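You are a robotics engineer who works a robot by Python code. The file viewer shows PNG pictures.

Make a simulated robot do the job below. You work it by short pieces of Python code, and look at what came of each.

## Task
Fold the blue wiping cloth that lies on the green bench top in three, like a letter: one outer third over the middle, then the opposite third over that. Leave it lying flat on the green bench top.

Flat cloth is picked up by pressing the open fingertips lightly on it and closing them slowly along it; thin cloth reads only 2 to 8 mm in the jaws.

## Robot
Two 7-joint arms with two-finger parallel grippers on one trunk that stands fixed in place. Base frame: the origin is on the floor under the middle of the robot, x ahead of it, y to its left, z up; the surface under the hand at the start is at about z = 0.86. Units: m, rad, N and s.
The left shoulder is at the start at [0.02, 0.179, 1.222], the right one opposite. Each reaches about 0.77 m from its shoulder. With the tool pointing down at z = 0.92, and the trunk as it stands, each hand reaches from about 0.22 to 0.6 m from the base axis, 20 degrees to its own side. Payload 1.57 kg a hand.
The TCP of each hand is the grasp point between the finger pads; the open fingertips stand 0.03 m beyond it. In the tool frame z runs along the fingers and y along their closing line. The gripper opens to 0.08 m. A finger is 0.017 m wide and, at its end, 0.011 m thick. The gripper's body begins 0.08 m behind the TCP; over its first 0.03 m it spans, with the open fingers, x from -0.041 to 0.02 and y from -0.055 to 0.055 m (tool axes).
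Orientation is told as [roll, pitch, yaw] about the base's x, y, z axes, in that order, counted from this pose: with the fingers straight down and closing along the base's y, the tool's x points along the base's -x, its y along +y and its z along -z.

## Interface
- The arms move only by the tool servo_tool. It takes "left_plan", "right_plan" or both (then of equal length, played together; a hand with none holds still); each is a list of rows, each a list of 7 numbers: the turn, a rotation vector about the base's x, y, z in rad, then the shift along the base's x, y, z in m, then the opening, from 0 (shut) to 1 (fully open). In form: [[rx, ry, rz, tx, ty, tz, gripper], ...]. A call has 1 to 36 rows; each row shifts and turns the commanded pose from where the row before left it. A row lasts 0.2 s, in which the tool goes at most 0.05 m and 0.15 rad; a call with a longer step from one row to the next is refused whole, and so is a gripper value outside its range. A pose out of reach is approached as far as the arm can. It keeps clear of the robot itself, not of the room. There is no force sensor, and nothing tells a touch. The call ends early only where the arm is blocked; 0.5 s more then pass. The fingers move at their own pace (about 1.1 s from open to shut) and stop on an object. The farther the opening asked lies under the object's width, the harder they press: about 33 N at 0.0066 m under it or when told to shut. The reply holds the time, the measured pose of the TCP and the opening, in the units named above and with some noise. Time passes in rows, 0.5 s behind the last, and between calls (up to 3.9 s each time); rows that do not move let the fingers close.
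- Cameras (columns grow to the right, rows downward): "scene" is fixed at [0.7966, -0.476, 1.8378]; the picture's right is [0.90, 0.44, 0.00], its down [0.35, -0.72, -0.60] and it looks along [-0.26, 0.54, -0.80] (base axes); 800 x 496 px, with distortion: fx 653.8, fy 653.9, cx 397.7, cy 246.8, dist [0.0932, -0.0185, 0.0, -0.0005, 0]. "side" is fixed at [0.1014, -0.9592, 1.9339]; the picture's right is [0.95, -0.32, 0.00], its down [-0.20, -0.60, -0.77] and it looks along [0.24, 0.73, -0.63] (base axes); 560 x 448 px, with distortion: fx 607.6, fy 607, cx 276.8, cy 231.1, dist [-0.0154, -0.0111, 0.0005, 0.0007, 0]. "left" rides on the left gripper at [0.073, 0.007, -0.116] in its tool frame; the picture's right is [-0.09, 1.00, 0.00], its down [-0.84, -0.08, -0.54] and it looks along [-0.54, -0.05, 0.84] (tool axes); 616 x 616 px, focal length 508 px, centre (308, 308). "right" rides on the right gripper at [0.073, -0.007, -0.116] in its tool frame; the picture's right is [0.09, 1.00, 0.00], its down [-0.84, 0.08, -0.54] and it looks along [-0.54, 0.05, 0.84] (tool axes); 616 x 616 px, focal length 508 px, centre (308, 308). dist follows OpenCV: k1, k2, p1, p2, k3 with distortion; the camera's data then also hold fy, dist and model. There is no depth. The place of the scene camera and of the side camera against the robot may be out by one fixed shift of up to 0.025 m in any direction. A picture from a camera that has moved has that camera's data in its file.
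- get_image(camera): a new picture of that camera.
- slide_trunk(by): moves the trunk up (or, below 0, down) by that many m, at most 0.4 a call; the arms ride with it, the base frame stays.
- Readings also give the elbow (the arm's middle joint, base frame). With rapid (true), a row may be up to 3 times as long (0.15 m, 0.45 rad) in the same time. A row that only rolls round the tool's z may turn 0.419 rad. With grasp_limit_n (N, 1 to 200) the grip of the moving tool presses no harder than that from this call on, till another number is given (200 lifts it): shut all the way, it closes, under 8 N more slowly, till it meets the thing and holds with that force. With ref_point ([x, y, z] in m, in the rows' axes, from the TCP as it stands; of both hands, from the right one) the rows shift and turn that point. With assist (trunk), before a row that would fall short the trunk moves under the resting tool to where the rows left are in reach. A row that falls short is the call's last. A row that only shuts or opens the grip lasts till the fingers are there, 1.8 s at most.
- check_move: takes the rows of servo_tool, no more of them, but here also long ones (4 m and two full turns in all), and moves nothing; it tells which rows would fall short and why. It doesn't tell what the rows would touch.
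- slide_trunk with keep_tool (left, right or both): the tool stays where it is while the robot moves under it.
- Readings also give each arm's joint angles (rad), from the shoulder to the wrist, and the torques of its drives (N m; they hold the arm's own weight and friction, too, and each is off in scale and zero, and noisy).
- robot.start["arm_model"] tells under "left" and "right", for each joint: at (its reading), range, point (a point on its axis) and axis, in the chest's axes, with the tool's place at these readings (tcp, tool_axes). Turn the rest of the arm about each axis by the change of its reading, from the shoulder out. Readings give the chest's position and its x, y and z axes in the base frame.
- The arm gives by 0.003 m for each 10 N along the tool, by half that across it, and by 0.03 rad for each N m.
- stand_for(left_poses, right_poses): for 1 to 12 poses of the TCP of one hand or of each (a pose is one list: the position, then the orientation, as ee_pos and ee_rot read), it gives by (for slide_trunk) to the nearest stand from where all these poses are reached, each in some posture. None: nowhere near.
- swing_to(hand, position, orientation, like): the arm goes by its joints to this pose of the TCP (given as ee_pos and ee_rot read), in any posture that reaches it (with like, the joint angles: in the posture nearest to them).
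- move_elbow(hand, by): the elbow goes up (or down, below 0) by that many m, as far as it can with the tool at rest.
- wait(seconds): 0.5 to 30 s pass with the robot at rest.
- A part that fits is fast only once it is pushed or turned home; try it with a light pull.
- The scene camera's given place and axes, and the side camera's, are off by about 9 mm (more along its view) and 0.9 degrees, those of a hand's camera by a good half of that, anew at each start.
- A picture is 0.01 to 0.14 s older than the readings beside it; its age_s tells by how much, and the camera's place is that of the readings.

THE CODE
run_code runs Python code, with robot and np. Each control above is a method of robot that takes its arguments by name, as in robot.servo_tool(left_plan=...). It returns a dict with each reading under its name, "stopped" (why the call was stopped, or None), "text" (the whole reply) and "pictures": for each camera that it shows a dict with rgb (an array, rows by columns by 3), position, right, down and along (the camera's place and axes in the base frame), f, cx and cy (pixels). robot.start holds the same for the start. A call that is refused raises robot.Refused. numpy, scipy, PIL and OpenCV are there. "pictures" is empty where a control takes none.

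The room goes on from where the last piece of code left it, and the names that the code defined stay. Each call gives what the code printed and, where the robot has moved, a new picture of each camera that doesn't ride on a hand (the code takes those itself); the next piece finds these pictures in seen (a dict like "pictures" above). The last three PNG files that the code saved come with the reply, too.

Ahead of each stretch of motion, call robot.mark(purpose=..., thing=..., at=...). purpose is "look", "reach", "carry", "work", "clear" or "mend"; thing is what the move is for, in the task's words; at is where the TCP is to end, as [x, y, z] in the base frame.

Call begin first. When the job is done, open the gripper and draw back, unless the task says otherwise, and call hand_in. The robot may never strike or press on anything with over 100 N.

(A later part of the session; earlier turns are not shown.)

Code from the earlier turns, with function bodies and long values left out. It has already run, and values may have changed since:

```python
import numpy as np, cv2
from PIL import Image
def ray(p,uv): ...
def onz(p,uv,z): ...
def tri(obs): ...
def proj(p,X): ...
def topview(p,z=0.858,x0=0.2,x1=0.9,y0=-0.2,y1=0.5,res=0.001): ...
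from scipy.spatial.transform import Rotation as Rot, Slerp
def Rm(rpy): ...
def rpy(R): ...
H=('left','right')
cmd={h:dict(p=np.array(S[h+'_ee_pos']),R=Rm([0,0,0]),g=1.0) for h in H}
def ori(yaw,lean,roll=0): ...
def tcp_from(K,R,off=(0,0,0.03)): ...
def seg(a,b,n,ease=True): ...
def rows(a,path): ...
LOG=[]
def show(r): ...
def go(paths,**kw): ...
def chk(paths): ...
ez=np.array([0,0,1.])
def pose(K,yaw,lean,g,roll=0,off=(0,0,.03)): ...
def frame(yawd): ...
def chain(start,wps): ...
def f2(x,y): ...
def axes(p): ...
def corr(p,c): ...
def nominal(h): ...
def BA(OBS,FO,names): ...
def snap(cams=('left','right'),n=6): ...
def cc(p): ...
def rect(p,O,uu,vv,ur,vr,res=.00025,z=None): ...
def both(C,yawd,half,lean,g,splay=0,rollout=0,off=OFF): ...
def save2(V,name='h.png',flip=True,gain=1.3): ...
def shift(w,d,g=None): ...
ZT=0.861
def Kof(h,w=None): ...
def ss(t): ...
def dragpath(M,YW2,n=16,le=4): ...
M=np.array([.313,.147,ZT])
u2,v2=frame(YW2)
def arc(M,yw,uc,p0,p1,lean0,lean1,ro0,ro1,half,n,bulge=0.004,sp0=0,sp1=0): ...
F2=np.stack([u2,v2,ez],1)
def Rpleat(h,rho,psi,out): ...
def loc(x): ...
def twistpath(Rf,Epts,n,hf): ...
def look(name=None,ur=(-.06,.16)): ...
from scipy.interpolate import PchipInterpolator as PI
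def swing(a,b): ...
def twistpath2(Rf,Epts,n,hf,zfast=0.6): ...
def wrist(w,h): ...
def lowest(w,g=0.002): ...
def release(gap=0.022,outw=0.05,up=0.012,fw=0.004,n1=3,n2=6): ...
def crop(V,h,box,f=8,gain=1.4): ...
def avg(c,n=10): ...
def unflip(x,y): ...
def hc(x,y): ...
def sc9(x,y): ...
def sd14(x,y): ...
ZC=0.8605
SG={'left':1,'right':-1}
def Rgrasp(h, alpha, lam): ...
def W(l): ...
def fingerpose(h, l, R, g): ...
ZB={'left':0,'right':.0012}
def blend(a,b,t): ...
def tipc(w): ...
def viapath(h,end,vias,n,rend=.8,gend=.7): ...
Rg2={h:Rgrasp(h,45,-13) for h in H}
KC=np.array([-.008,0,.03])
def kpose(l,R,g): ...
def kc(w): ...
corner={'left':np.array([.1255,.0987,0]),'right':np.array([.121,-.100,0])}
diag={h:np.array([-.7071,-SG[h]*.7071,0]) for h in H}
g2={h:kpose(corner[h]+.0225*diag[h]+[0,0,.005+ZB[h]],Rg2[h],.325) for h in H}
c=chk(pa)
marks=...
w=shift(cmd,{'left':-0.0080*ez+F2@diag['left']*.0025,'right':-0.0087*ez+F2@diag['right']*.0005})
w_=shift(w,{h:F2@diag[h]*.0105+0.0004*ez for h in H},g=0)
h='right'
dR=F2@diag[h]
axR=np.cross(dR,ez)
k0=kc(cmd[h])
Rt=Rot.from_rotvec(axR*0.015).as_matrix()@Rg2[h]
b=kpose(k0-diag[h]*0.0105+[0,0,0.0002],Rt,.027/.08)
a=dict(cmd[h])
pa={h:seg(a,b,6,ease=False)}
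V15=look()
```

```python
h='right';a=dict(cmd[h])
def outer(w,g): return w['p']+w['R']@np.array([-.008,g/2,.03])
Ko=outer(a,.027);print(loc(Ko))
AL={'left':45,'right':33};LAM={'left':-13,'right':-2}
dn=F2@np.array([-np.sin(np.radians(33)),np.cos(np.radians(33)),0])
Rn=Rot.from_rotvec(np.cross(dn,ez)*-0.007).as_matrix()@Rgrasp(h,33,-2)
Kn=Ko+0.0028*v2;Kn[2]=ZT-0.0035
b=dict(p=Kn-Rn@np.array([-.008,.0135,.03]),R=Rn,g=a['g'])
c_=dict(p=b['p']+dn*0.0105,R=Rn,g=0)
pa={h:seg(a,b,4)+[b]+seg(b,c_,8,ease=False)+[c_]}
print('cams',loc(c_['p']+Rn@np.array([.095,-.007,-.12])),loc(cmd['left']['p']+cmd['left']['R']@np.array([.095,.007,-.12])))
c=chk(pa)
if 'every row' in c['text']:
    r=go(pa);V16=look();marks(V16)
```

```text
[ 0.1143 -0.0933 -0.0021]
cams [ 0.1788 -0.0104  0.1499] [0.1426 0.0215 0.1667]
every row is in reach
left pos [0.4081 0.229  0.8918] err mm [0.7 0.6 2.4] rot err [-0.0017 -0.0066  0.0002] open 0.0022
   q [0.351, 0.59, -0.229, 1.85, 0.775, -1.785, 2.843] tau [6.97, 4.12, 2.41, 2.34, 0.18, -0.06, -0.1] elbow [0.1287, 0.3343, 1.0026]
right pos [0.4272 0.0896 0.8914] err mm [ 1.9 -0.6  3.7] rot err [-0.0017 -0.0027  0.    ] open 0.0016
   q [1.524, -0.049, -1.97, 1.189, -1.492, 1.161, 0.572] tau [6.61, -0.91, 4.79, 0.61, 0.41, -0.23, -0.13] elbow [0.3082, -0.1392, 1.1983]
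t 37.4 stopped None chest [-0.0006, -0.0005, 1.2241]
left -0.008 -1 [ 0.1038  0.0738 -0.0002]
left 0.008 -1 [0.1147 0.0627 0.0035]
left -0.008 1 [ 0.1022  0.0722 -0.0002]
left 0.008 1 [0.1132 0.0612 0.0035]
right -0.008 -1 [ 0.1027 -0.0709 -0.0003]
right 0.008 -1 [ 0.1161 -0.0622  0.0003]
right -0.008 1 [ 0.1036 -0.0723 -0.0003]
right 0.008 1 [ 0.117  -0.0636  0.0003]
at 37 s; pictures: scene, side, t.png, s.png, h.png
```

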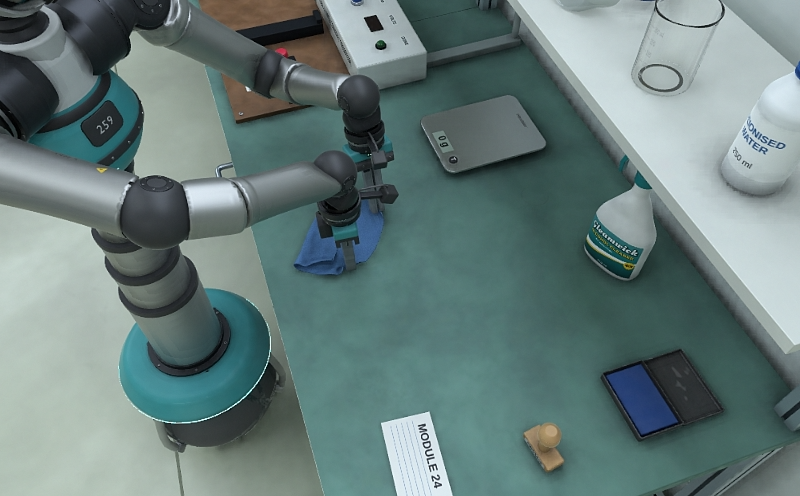

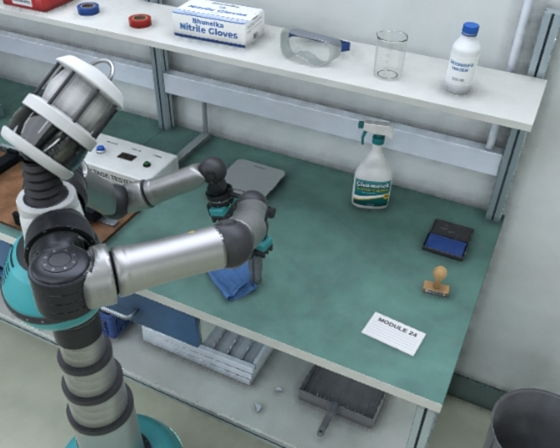

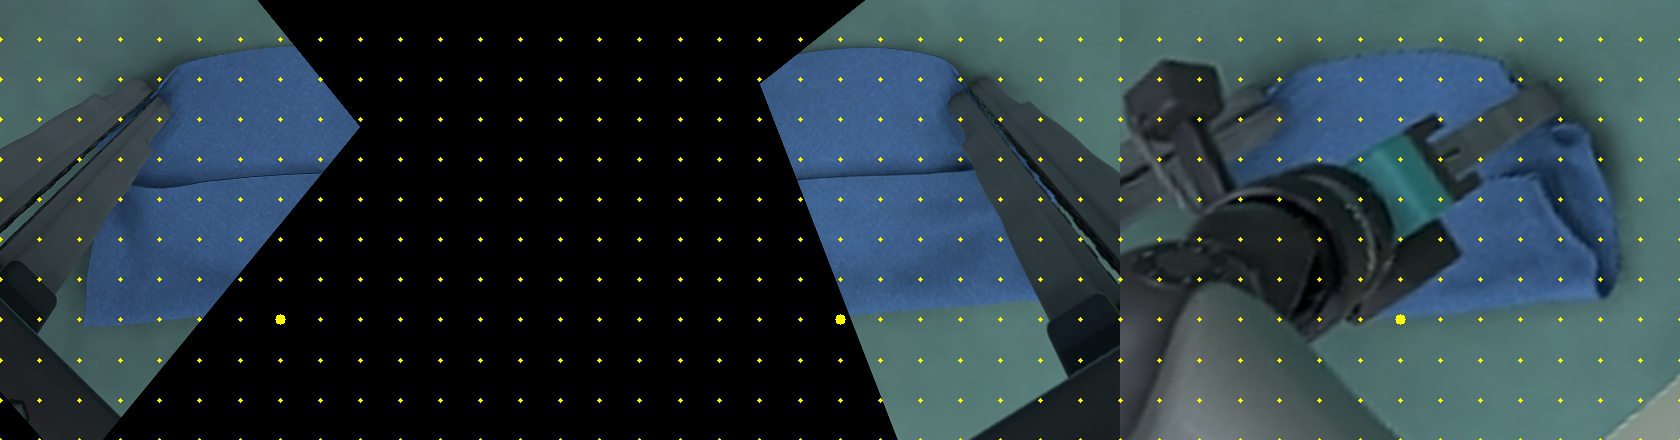

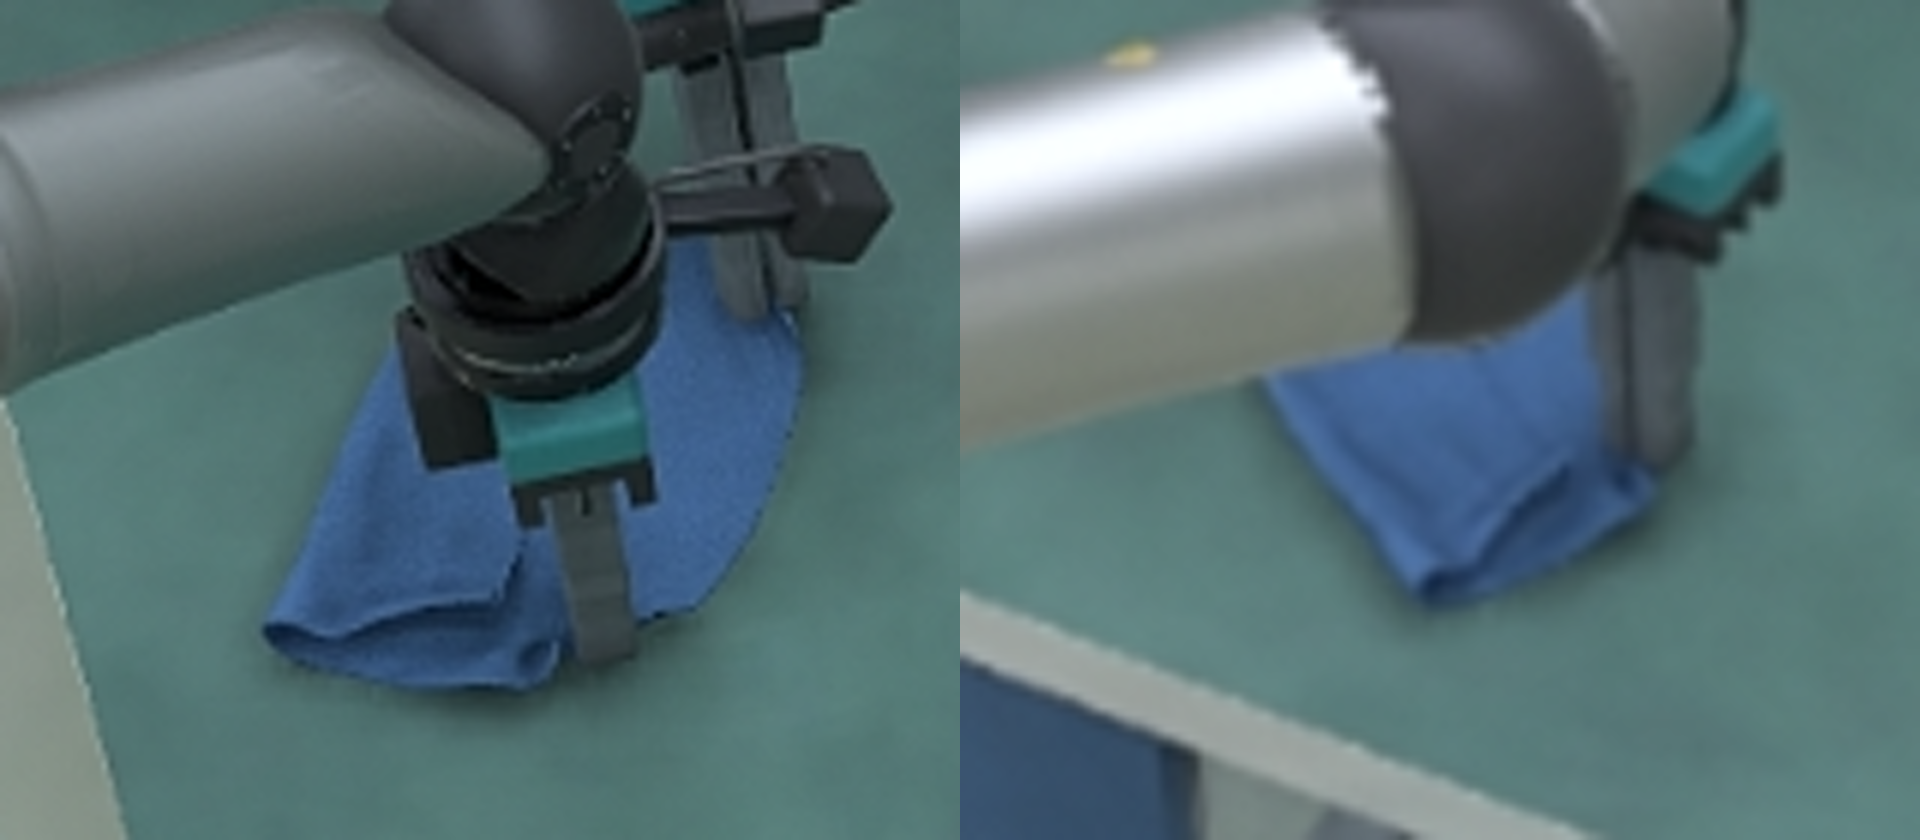

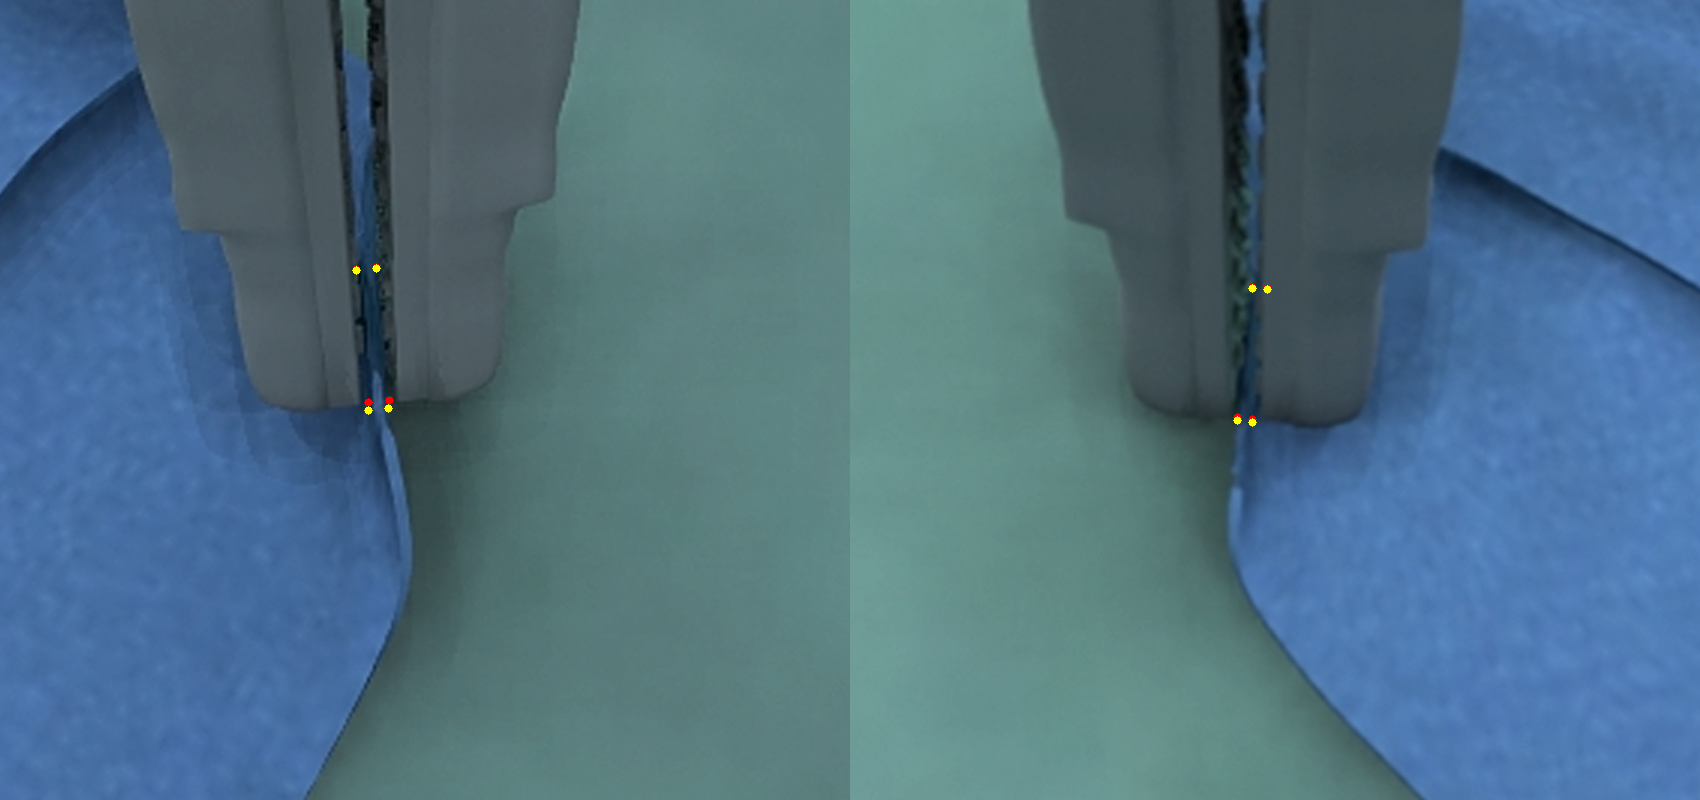

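```python
M=M+0.004*u2;YW2=9.;u2,v2=frame(YW2);F2=np.stack([u2,v2,ez],1)
def pleat_tool(lam):
    l=np.radians(lam);return np.array([-np.cos(l),0,np.sin(l)]),np.array([-np.sin(l),0,-np.cos(l)])
def Rflip(h,rho,psi,al):
    rho,psi,al=np.radians([rho,psi,al]);o=np.array([0,SG[h],0.])
    e=np.array([-np.cos(rho),0,-np.sin(rho)]);n0=np.array([-np.sin(rho),0,np.cos(rho)])
    d=np.cos(al)*e+np.sin(al)*o;m=-np.sin(al)*e+np.cos(al)*o;n=np.cos(psi)*n0+np.sin(psi)*m
    dt,nt=pleat_tool(LAM[h])
    return F2@np.stack([d,n,np.cross(d,n)],1)@np.stack([dt,nt,np.cross(dt,nt)],1).T
AL0={'left':49,'right':29};ALF={'left':44,'right':40};PSI={'left':114,'right':112}
N=19;fp={}
for h in H:
    print(h,'start dev',Rot.from_matrix(Rflip(h,0,0,AL0[h])@cmd[h]['R'].T).magnitude(),kc(cmd[h]))
    k0=kc(cmd[h]);fp[h]=[]
    f=PI([0,.1,.3,.55,.8,1],[[k0[0],k0[2]],[k0[0]-.001,.008],[k0[0]-.010,.021],[.072,.030],[.051,.026],[.038,.016]])
    for i in range(1,N+1):
        t=i/N;s=max(0,(t-.02)/.98);e=f(t)
        R=Rflip(h,145*s,PSI[h]*s,AL0[h]+(ALF[h]-AL0[h])*ss(s*1.6))
        vv=k0[1]+(0.002*ss(t))
        fp[h].append(kpose((e[0],vv,e[1]+ZB[h]*t),R,0))
    print(np.round([np.linalg.norm(x[:3]) for x in rows(cmd[h],fp[h])],3))
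    for i in(3,7,11,15,18): w=fp[h][i];print(i,'z',F2.T@w['R'][:,2],'x',F2.T@w['R'][:,0],'cam',loc(w['p']+w['R']@np.array([.095,0,-.12])),'low',round(lowest(w),4),'wrist',w['p']-.21*w['R'][:,2])
c=chk(fp)
```

```text
left start dev 6.241276306545125e-17 [ 0.1013  0.0667 -0.0026]
[0.055 0.09  0.09  0.091 0.092 0.094 0.095 0.096 0.097 0.098 0.098 0.098
 0.099 0.099 0.099 0.099 0.099 0.099 0.099]
3 z [ 0.3191 -0.4134 -0.8528] x [ 0.5334 -0.6654  0.5222] cam [0.1034 0.0604 0.1978] low 0.016 wrist [0.3155 0.3099 1.0859]
7 z [ 0.3987 -0.6578 -0.639 ] x [ 0.2756 -0.5786  0.7677] cam [0.0513 0.1065 0.2017] low 0.0264 wrist [0.2718 0.3637 1.0473]
11 z [ 0.319  -0.8195 -0.476 ] x [-0.0799 -0.5237  0.8481] cam [0.009  0.1371 0.1882] low 0.0278 wrist [0.2643 0.4028 1.0115]
15 z [ 0.187  -0.8538 -0.4859] x [-0.4304 -0.5158  0.7407] cam [-0.0244  0.1435  0.1738] low 0.0214 wrist [0.2745 0.4133 1.0082]
18 z [ 0.1466 -0.7966 -0.5865] x [-0.6386 -0.529   0.5589] cam [-0.0498  0.1337  0.1615] low 0.0119 wrist [0.2747 0.3995 1.0222]
right start dev 0.006999999999999998 [ 0.0921 -0.077  -0.0036]
[0.08  0.125 0.124 0.123 0.122 0.12  0.117 0.115 0.112 0.109 0.107 0.106
 0.106 0.106 0.106 0.106 0.106 0.106 0.106]
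3 z [ 0.2938  0.3342 -0.8955] x [0.7415 0.5116 0.4342] cam [ 0.119  -0.0742  0.1954] low 0.0157 wrist [ 0.3627 -0.0002  1.0958]
7 z [ 0.3933  0.5937 -0.702 ] x [0.3939 0.5811 0.7122] cam [ 0.0591 -0.1054  0.206 ] low 0.0273 wrist [ 0.3369 -0.0662  1.0625]
11 z [ 0.3484  0.7414 -0.5736] x [-0.0187  0.6173  0.7865] cam [ 0.0119 -0.1232  0.1972] low 0.0286 wrist [ 0.3384 -0.1009  1.0351]
15 z [ 0.2635  0.7862 -0.559 ] x [-0.4113  0.6157  0.6721] cam [-0.0339 -0.1296  0.1788] low 0.0223 wrist [ 0.3392 -0.1112  1.0262]
18 z [ 0.2513  0.7323 -0.633 ] x [-0.6367  0.6176  0.4618] cam [-0.0653 -0.1212  0.1597] low 0.0129 wrist [ 0.3284 -0.0997  1.0338]
every row is in reach
at 37 s; pictures: scene, side
```

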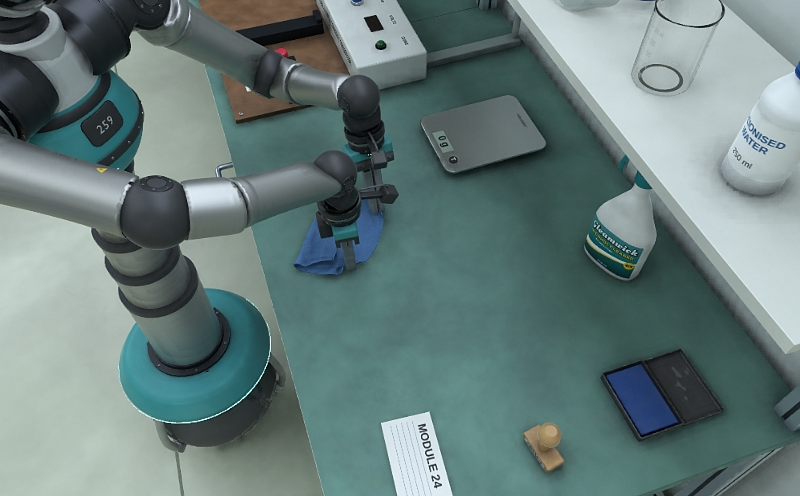

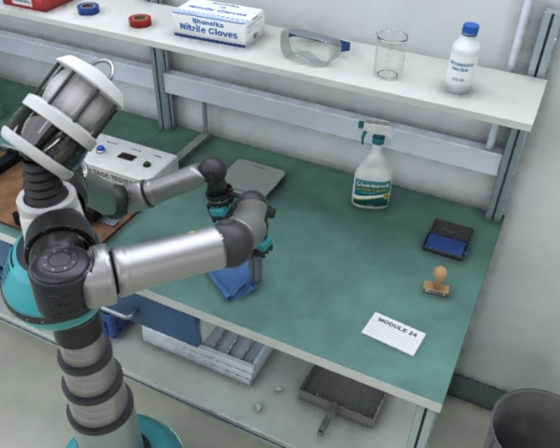

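```python
robot.mark(purpose='work',thing='fold the far third of the blue wiping cloth over the first',at=[float(x) for x in fp['left'][-1]['p']])
r=go({h:fp[h][:13] for h in H});V17=look()
```

```text
left pos [0.3542 0.2443 0.9108] err mm [1.2 0.9 0.6] rot err [-0.0008 -0.0008  0.0004] open 0.0022
   q [-0.169, 0.578, 0.347, 1.77, 1.646, -1.391, 1.548] tau [4.69, 7.87, 3.82, 3.94, 0.93, 0.14, -0.17] elbow [0.0067, 0.3454, 0.9785]
right pos [0.3819 0.0632 0.9117] err mm [ 0.5  0.3 -1.6] rot err [-0.0014 -0.      0.0013] open 0.002
   q [1.433, 0.609, -2.087, 1.869, -2.48, 0.079, 0.253] tau [7.88, -0.07, 8.02, 1.82, 0.08, -0.53, -0.23] elbow [0.2676, -0.3276, 1.1707]
t 40.5 stopped None chest [-0.0002, 0.0009, 1.2188]
at 41 s; pictures: scene, side, h.png, t.png, s.png
```

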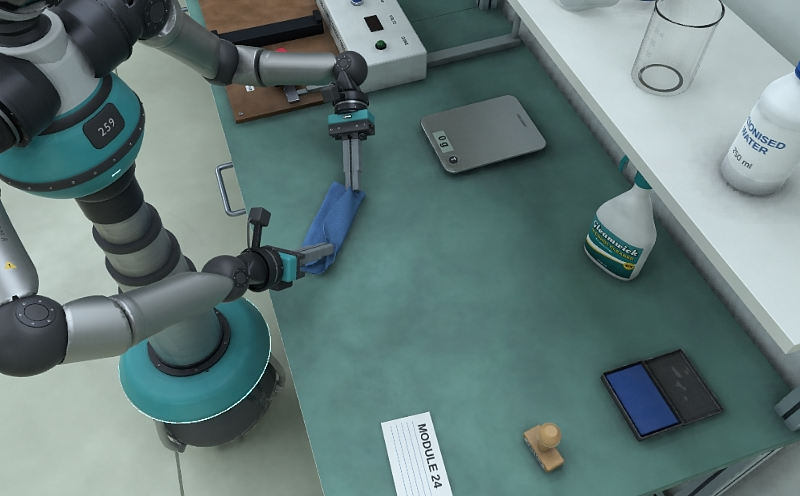

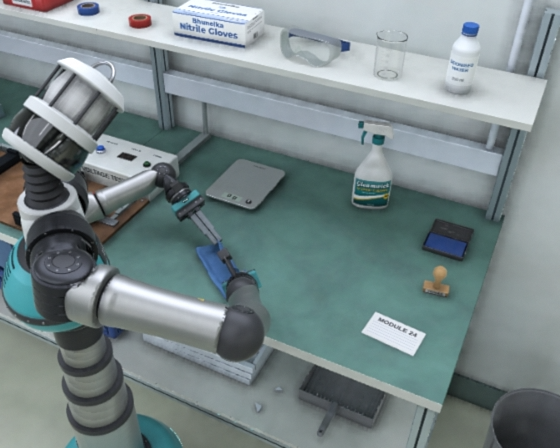

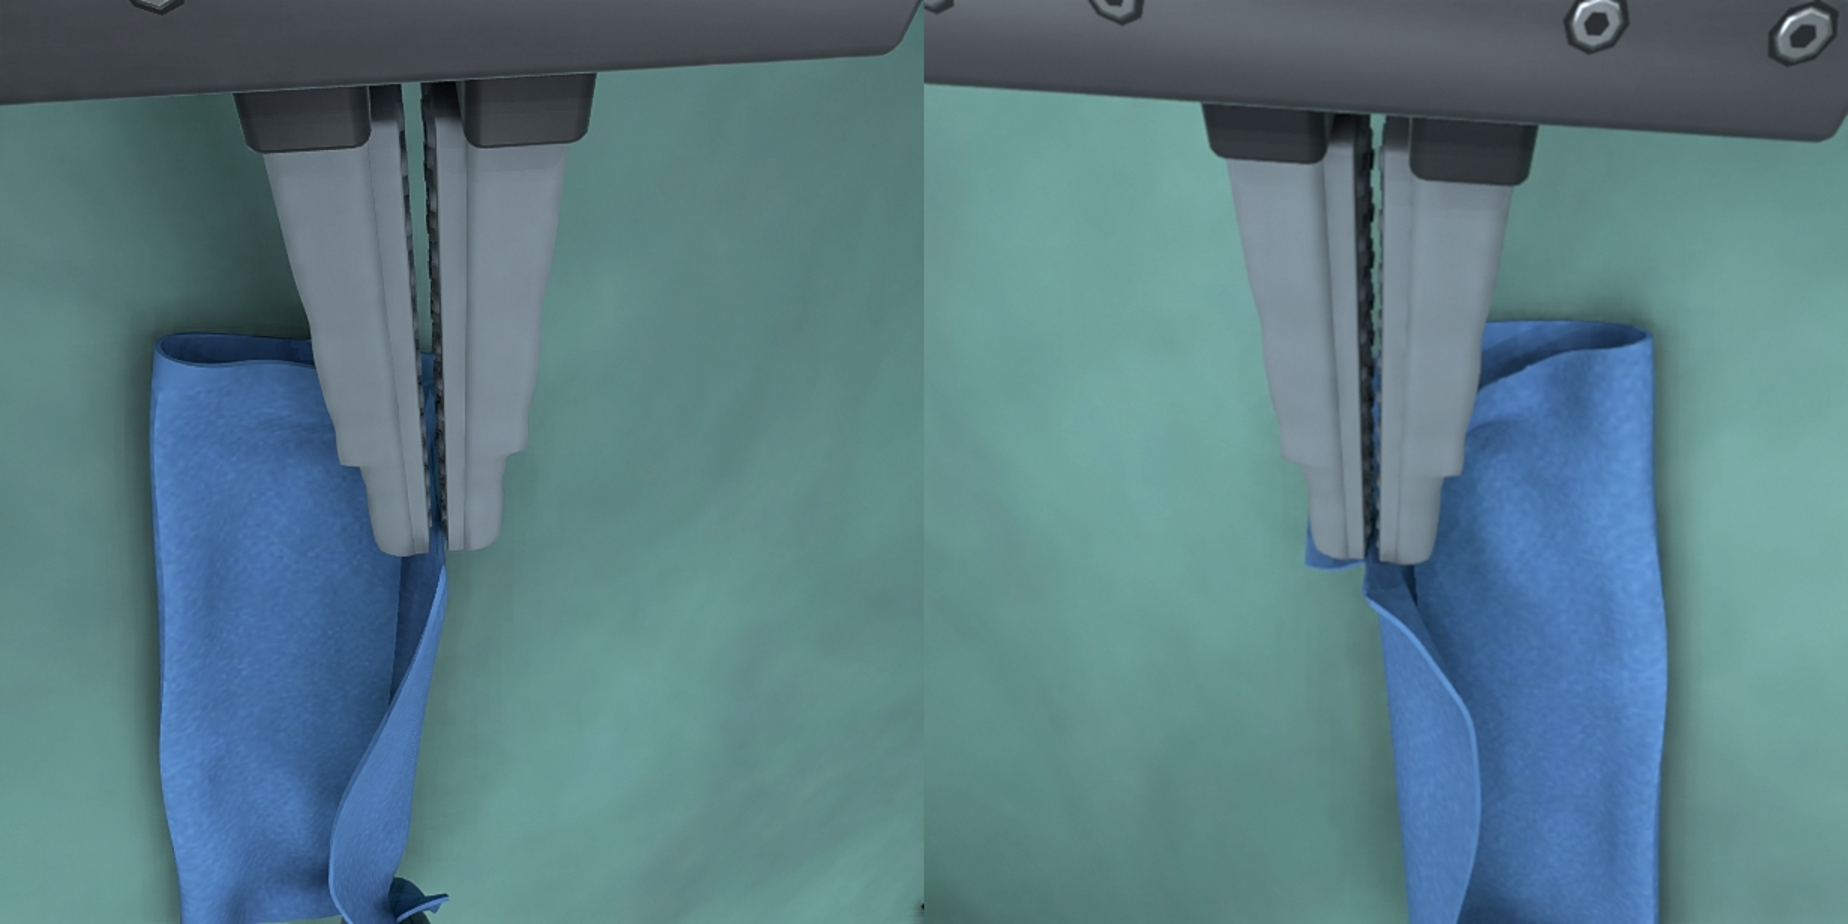

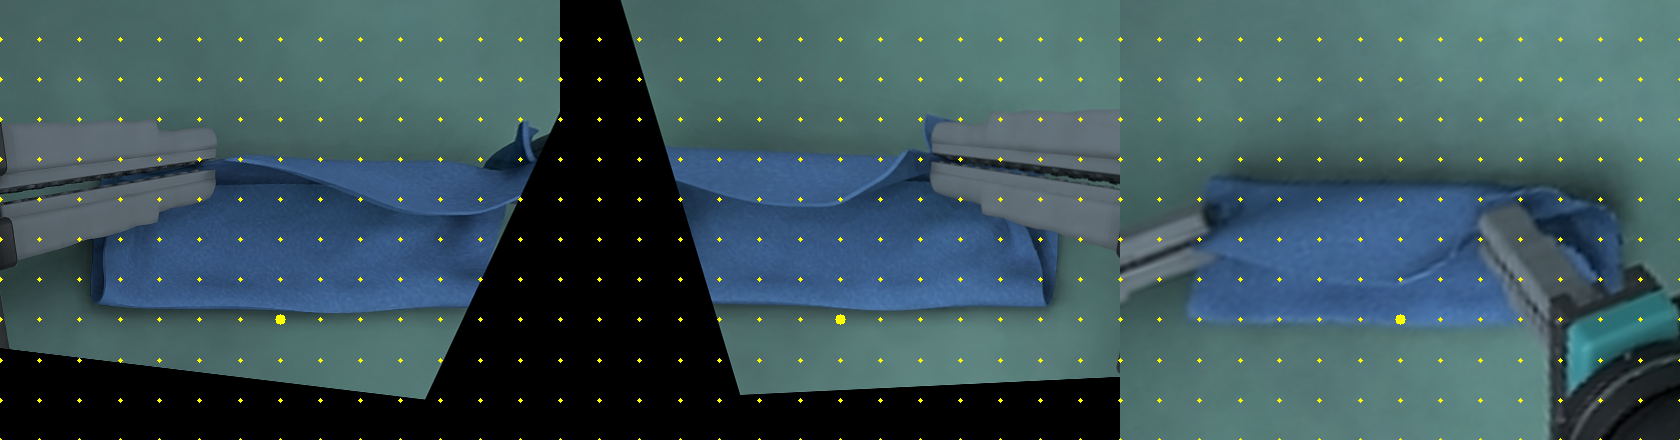

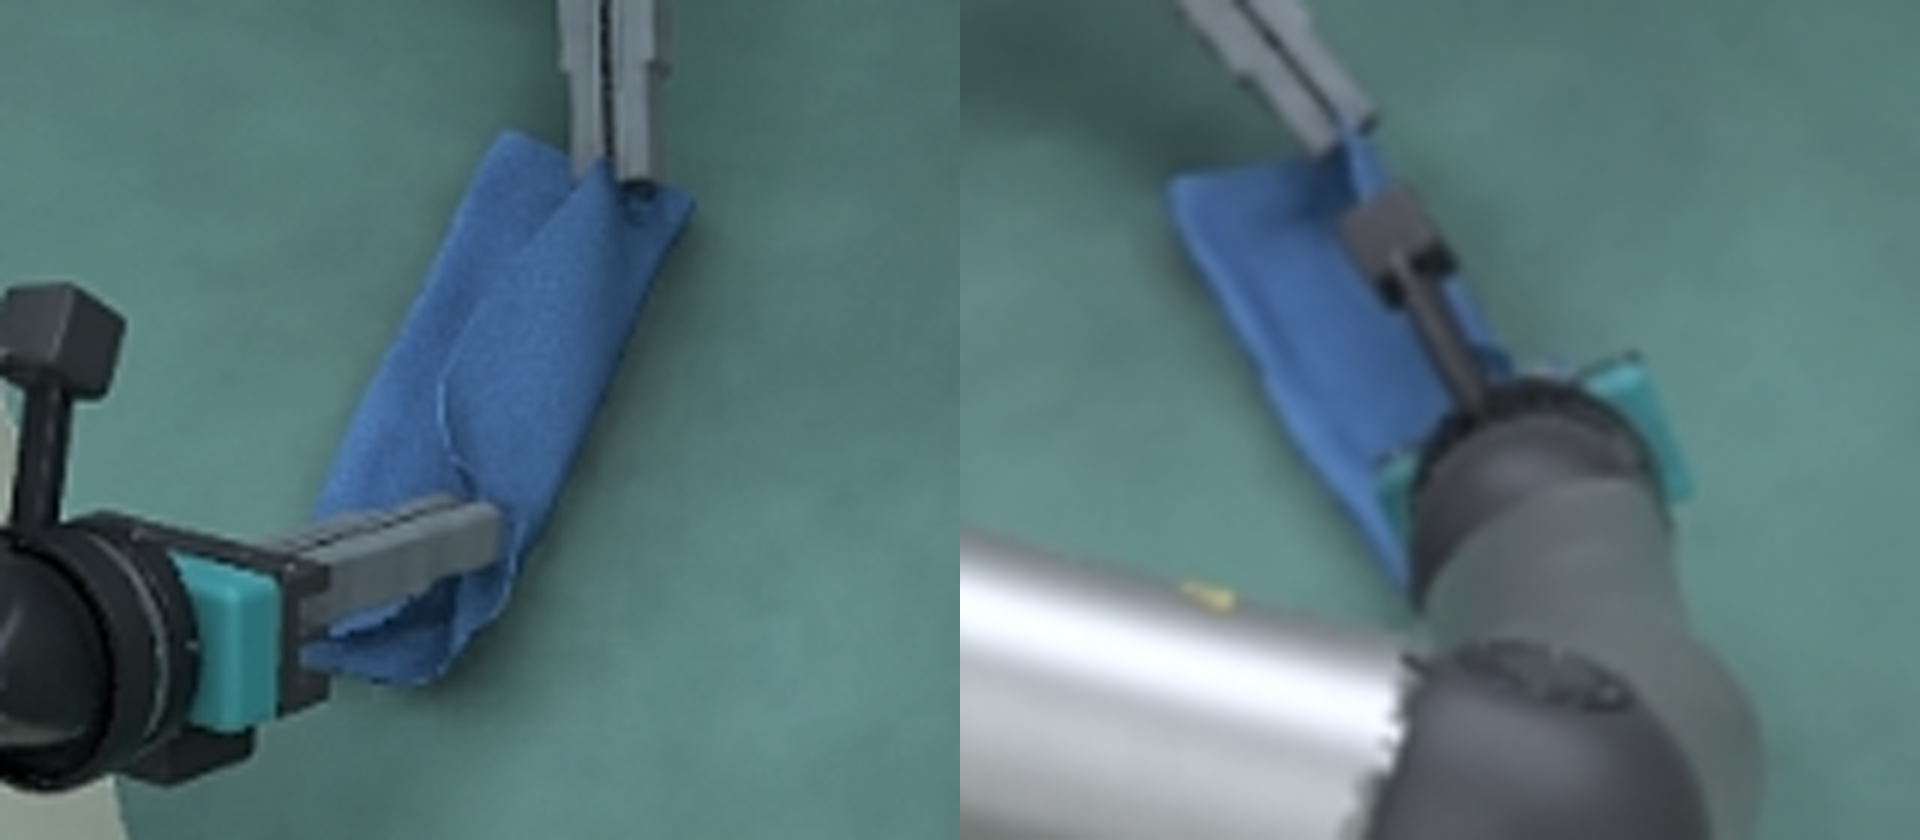

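```python
rest={h:fp[h][13:] for h in H}
c=chk(rest)
if 'every row' in c['text']:
    r=go(rest);V18=look();print(r['text'][-500:])
```

```text
every row is in reach
left pos [0.3326 0.2395 0.898 ] err mm [ 1.3  0.4 -1.1] rot err [-0.0004 -0.0005 -0.0005] open 0.0022
   q [-0.162, 0.648, 0.283, 1.801, 1.585, -1.478, 1.07] tau [4.6, 7.34, 3.59, 3.62, 0.83, 0.19, -0.2] elbow [0.0129, 0.3615, 0.9911]
right pos [0.3565 0.0608 0.8996] err mm [ 0.1  0.3 -1.3] rot err [ 0.     -0.0012  0.0007] open 0.002
   q [1.522, 0.553, -2.206, 1.913, -2.436, 0.103, -0.325] tau [7.77, 0.3, 7.64, 1.3, 0.03, -0.67, -0.16] elbow [0.2789, -0.3162, 1.1931]
t 42.2 stopped None chest [-0.0008, -0.0, 1.221]
ot: [0.777, 0.479, -0.612]
right_opening: 0.002
right_joint angles: [1.522, 0.553, -2.206, 1.913, -2.436, 0.103, -0.325]
right_joint torques: [7.77, 0.3, 7.64, 1.3, 0.03, -0.67, -0.16]
right_elbow: [0.2789, -0.3162, 1.1931]
left joints allow a turn about the tool's z of: [4.014, -1.92]
right joints allow a turn about the tool's z of: [4.363, -3.142]
trunk travel left (down, up): [-0.275, 0.295]
chest position: [-0.0008, -0.0, 1.221]
chest axes: [[1.0, 0.0, 0.0], [0.0, 1.0, 0.0], [0.0, 0.0, 1.0]]
at 42 s; pictures: scene, side, h.png, t.png, s.png
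```

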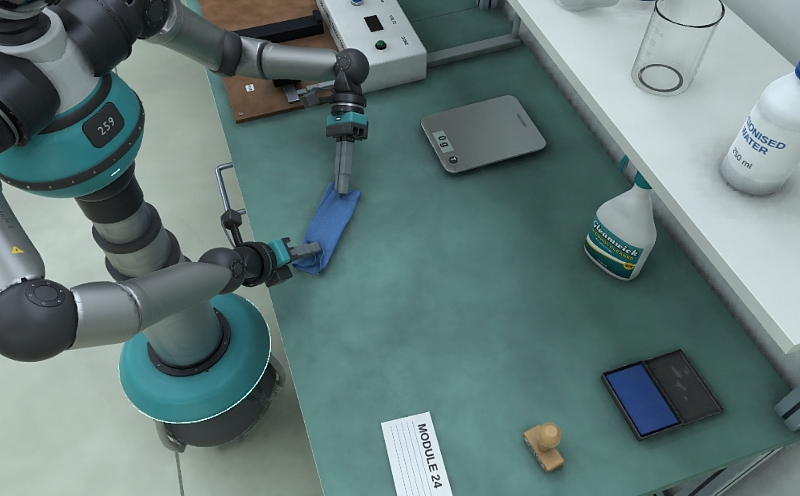

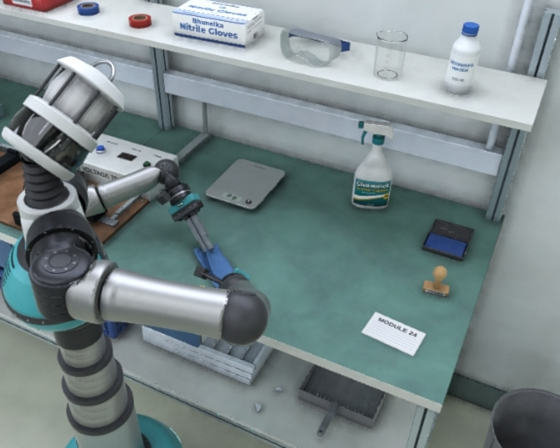

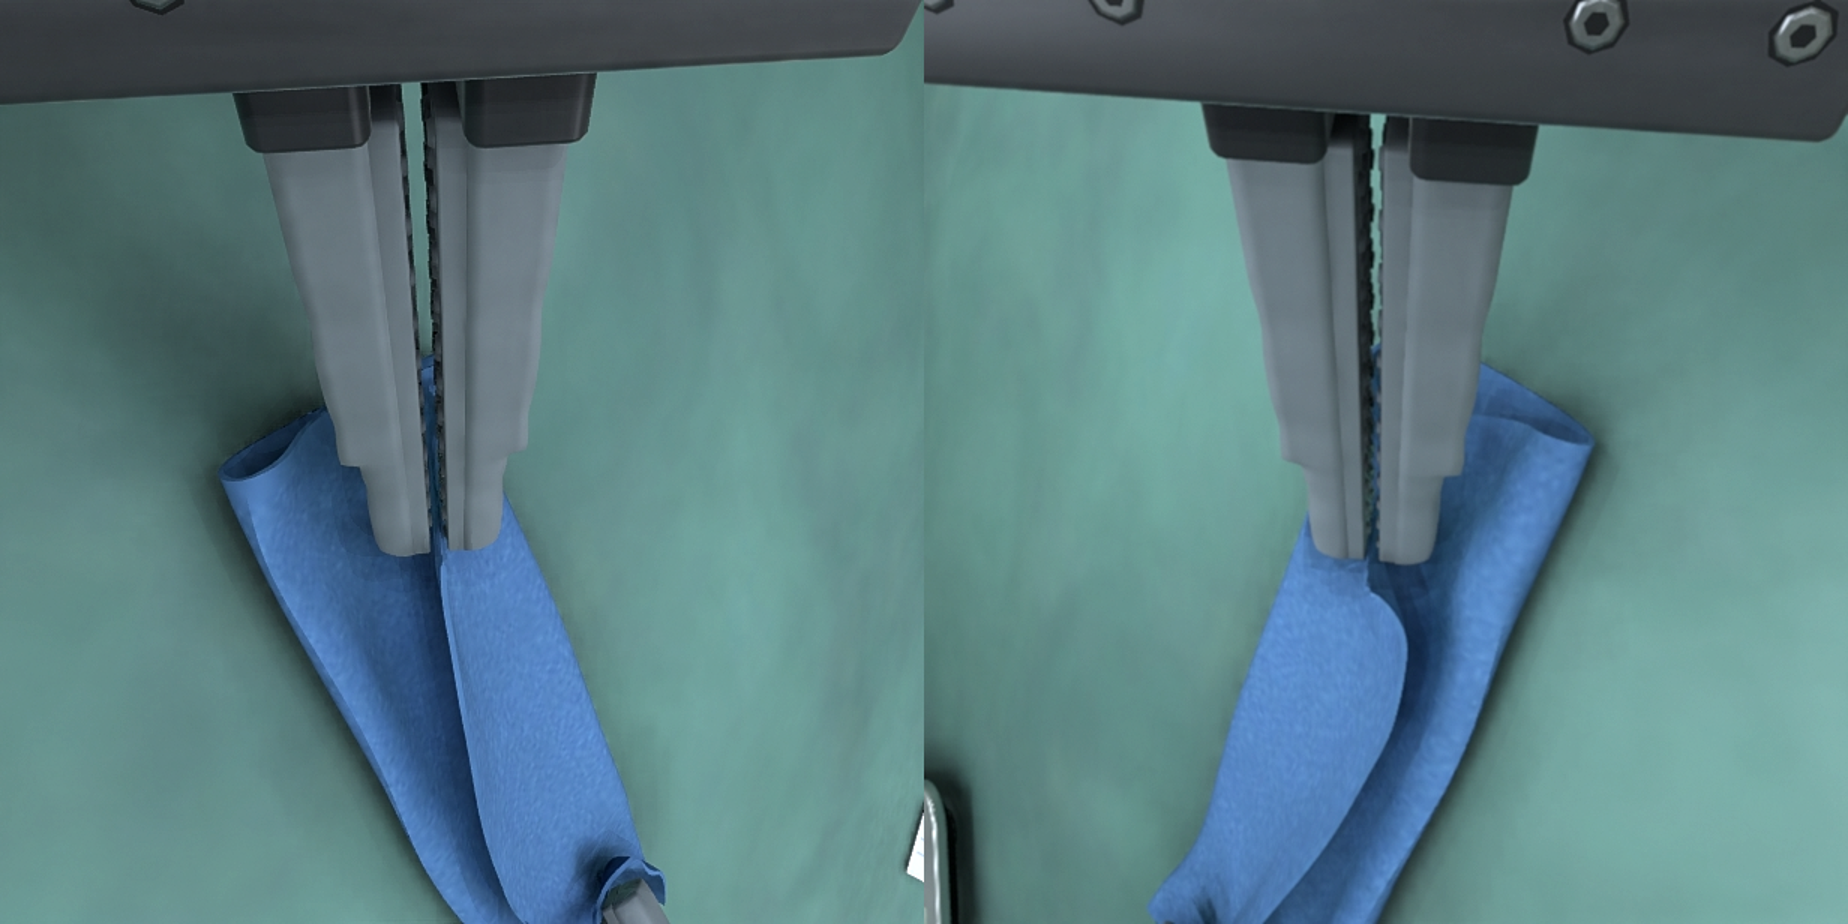

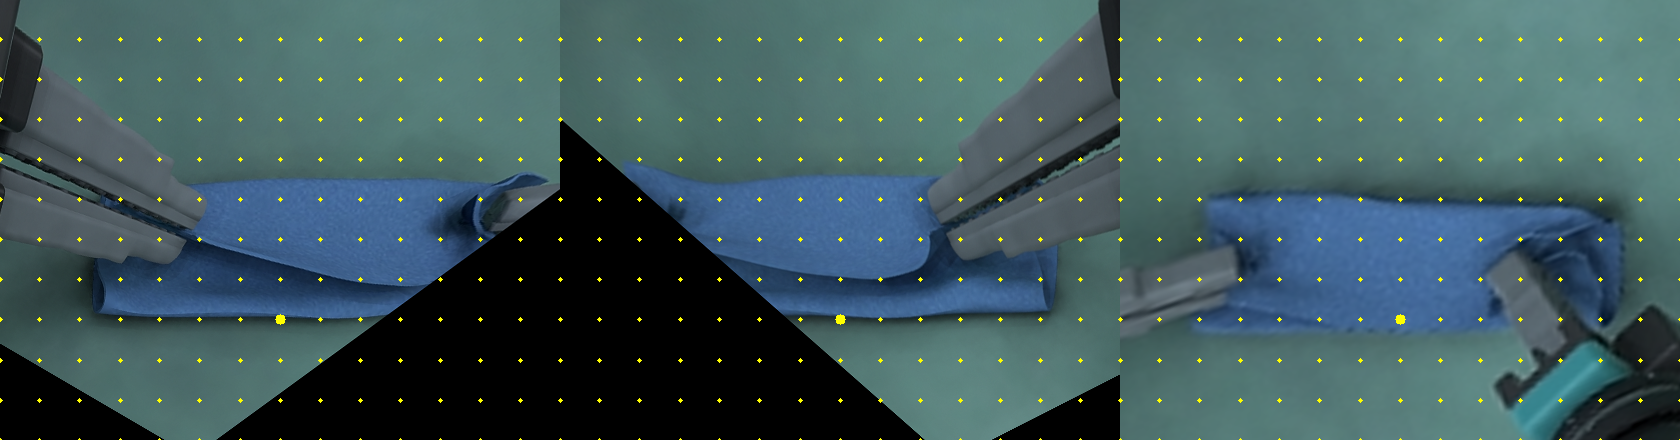

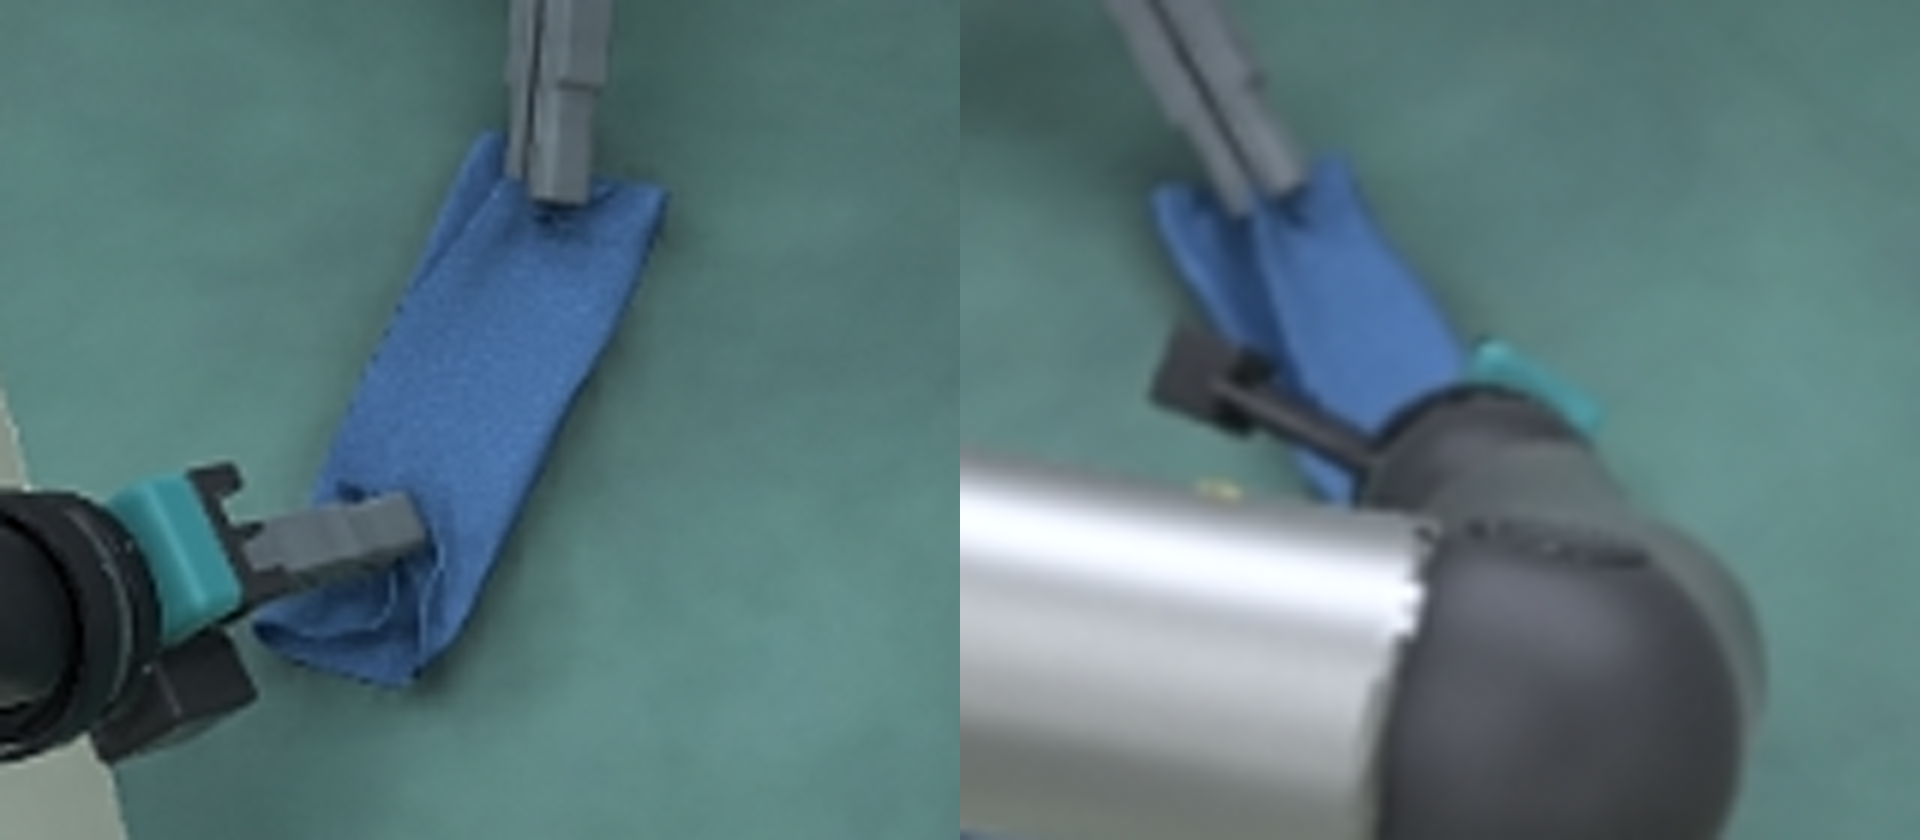

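```python
rp=release(gap=0.018,outw=0.048,up=0.010,fw=-0.004)
for h in H: print([round(lowest(w,w['g']*.08),4) for w in rp[h]])
c=chk(rp)
if 'every row' in c['text']:
    robot.mark(purpose='clear',thing='second third of the blue wiping cloth',at=[float(x) for x in rp['left'][-1]['p']])
    r=go(rp);V19=look()
```

```text
[np.float64(0.0119), np.float64(0.0119), np.float64(0.0119), np.float64(0.0127), np.float64(0.0138), np.float64(0.0151), np.float64(0.0165), np.float64(0.0176), np.float64(0.0184)]
[np.float64(0.0129), np.float64(0.0129), np.float64(0.0129), np.float64(0.0136), np.float64(0.0147), np.float64(0.016), np.float64(0.0173), np.float64(0.0184), np.float64(0.0191)]
every row is in reach
left pos [0.3266 0.2901 0.9129] err mm [ 1.   1.7 -0.9] rot err [-0.0008 -0.0024  0.0016] open 0.0301
   q [-0.169, 0.724, 0.379, 1.7, 1.679, -1.56, 0.993] tau [4.52, 8.52, 4.17, 2.88, 0.82, 0.09, -0.14] elbow [0.0129, 0.3803, 1.0074]
right pos [0.3659 0.0122 0.9157] err mm [-0.1  0.5 -0.2] rot err [ 0.0035 -0.0024 -0.0021] open 0.0296
   q [1.695, 0.63, -2.389, 1.946, -2.4, -0.054, -0.339] tau [7.5, -0.56, 7.13, 0.61, 0.2, -0.55, -0.16] elbow [0.2679, -0.3347, 1.2325]
t 44.8 stopped None chest [-0.0009, -0.0, 1.221]
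at 45 s; pictures: scene, side, h.png, t.png, s.png
```

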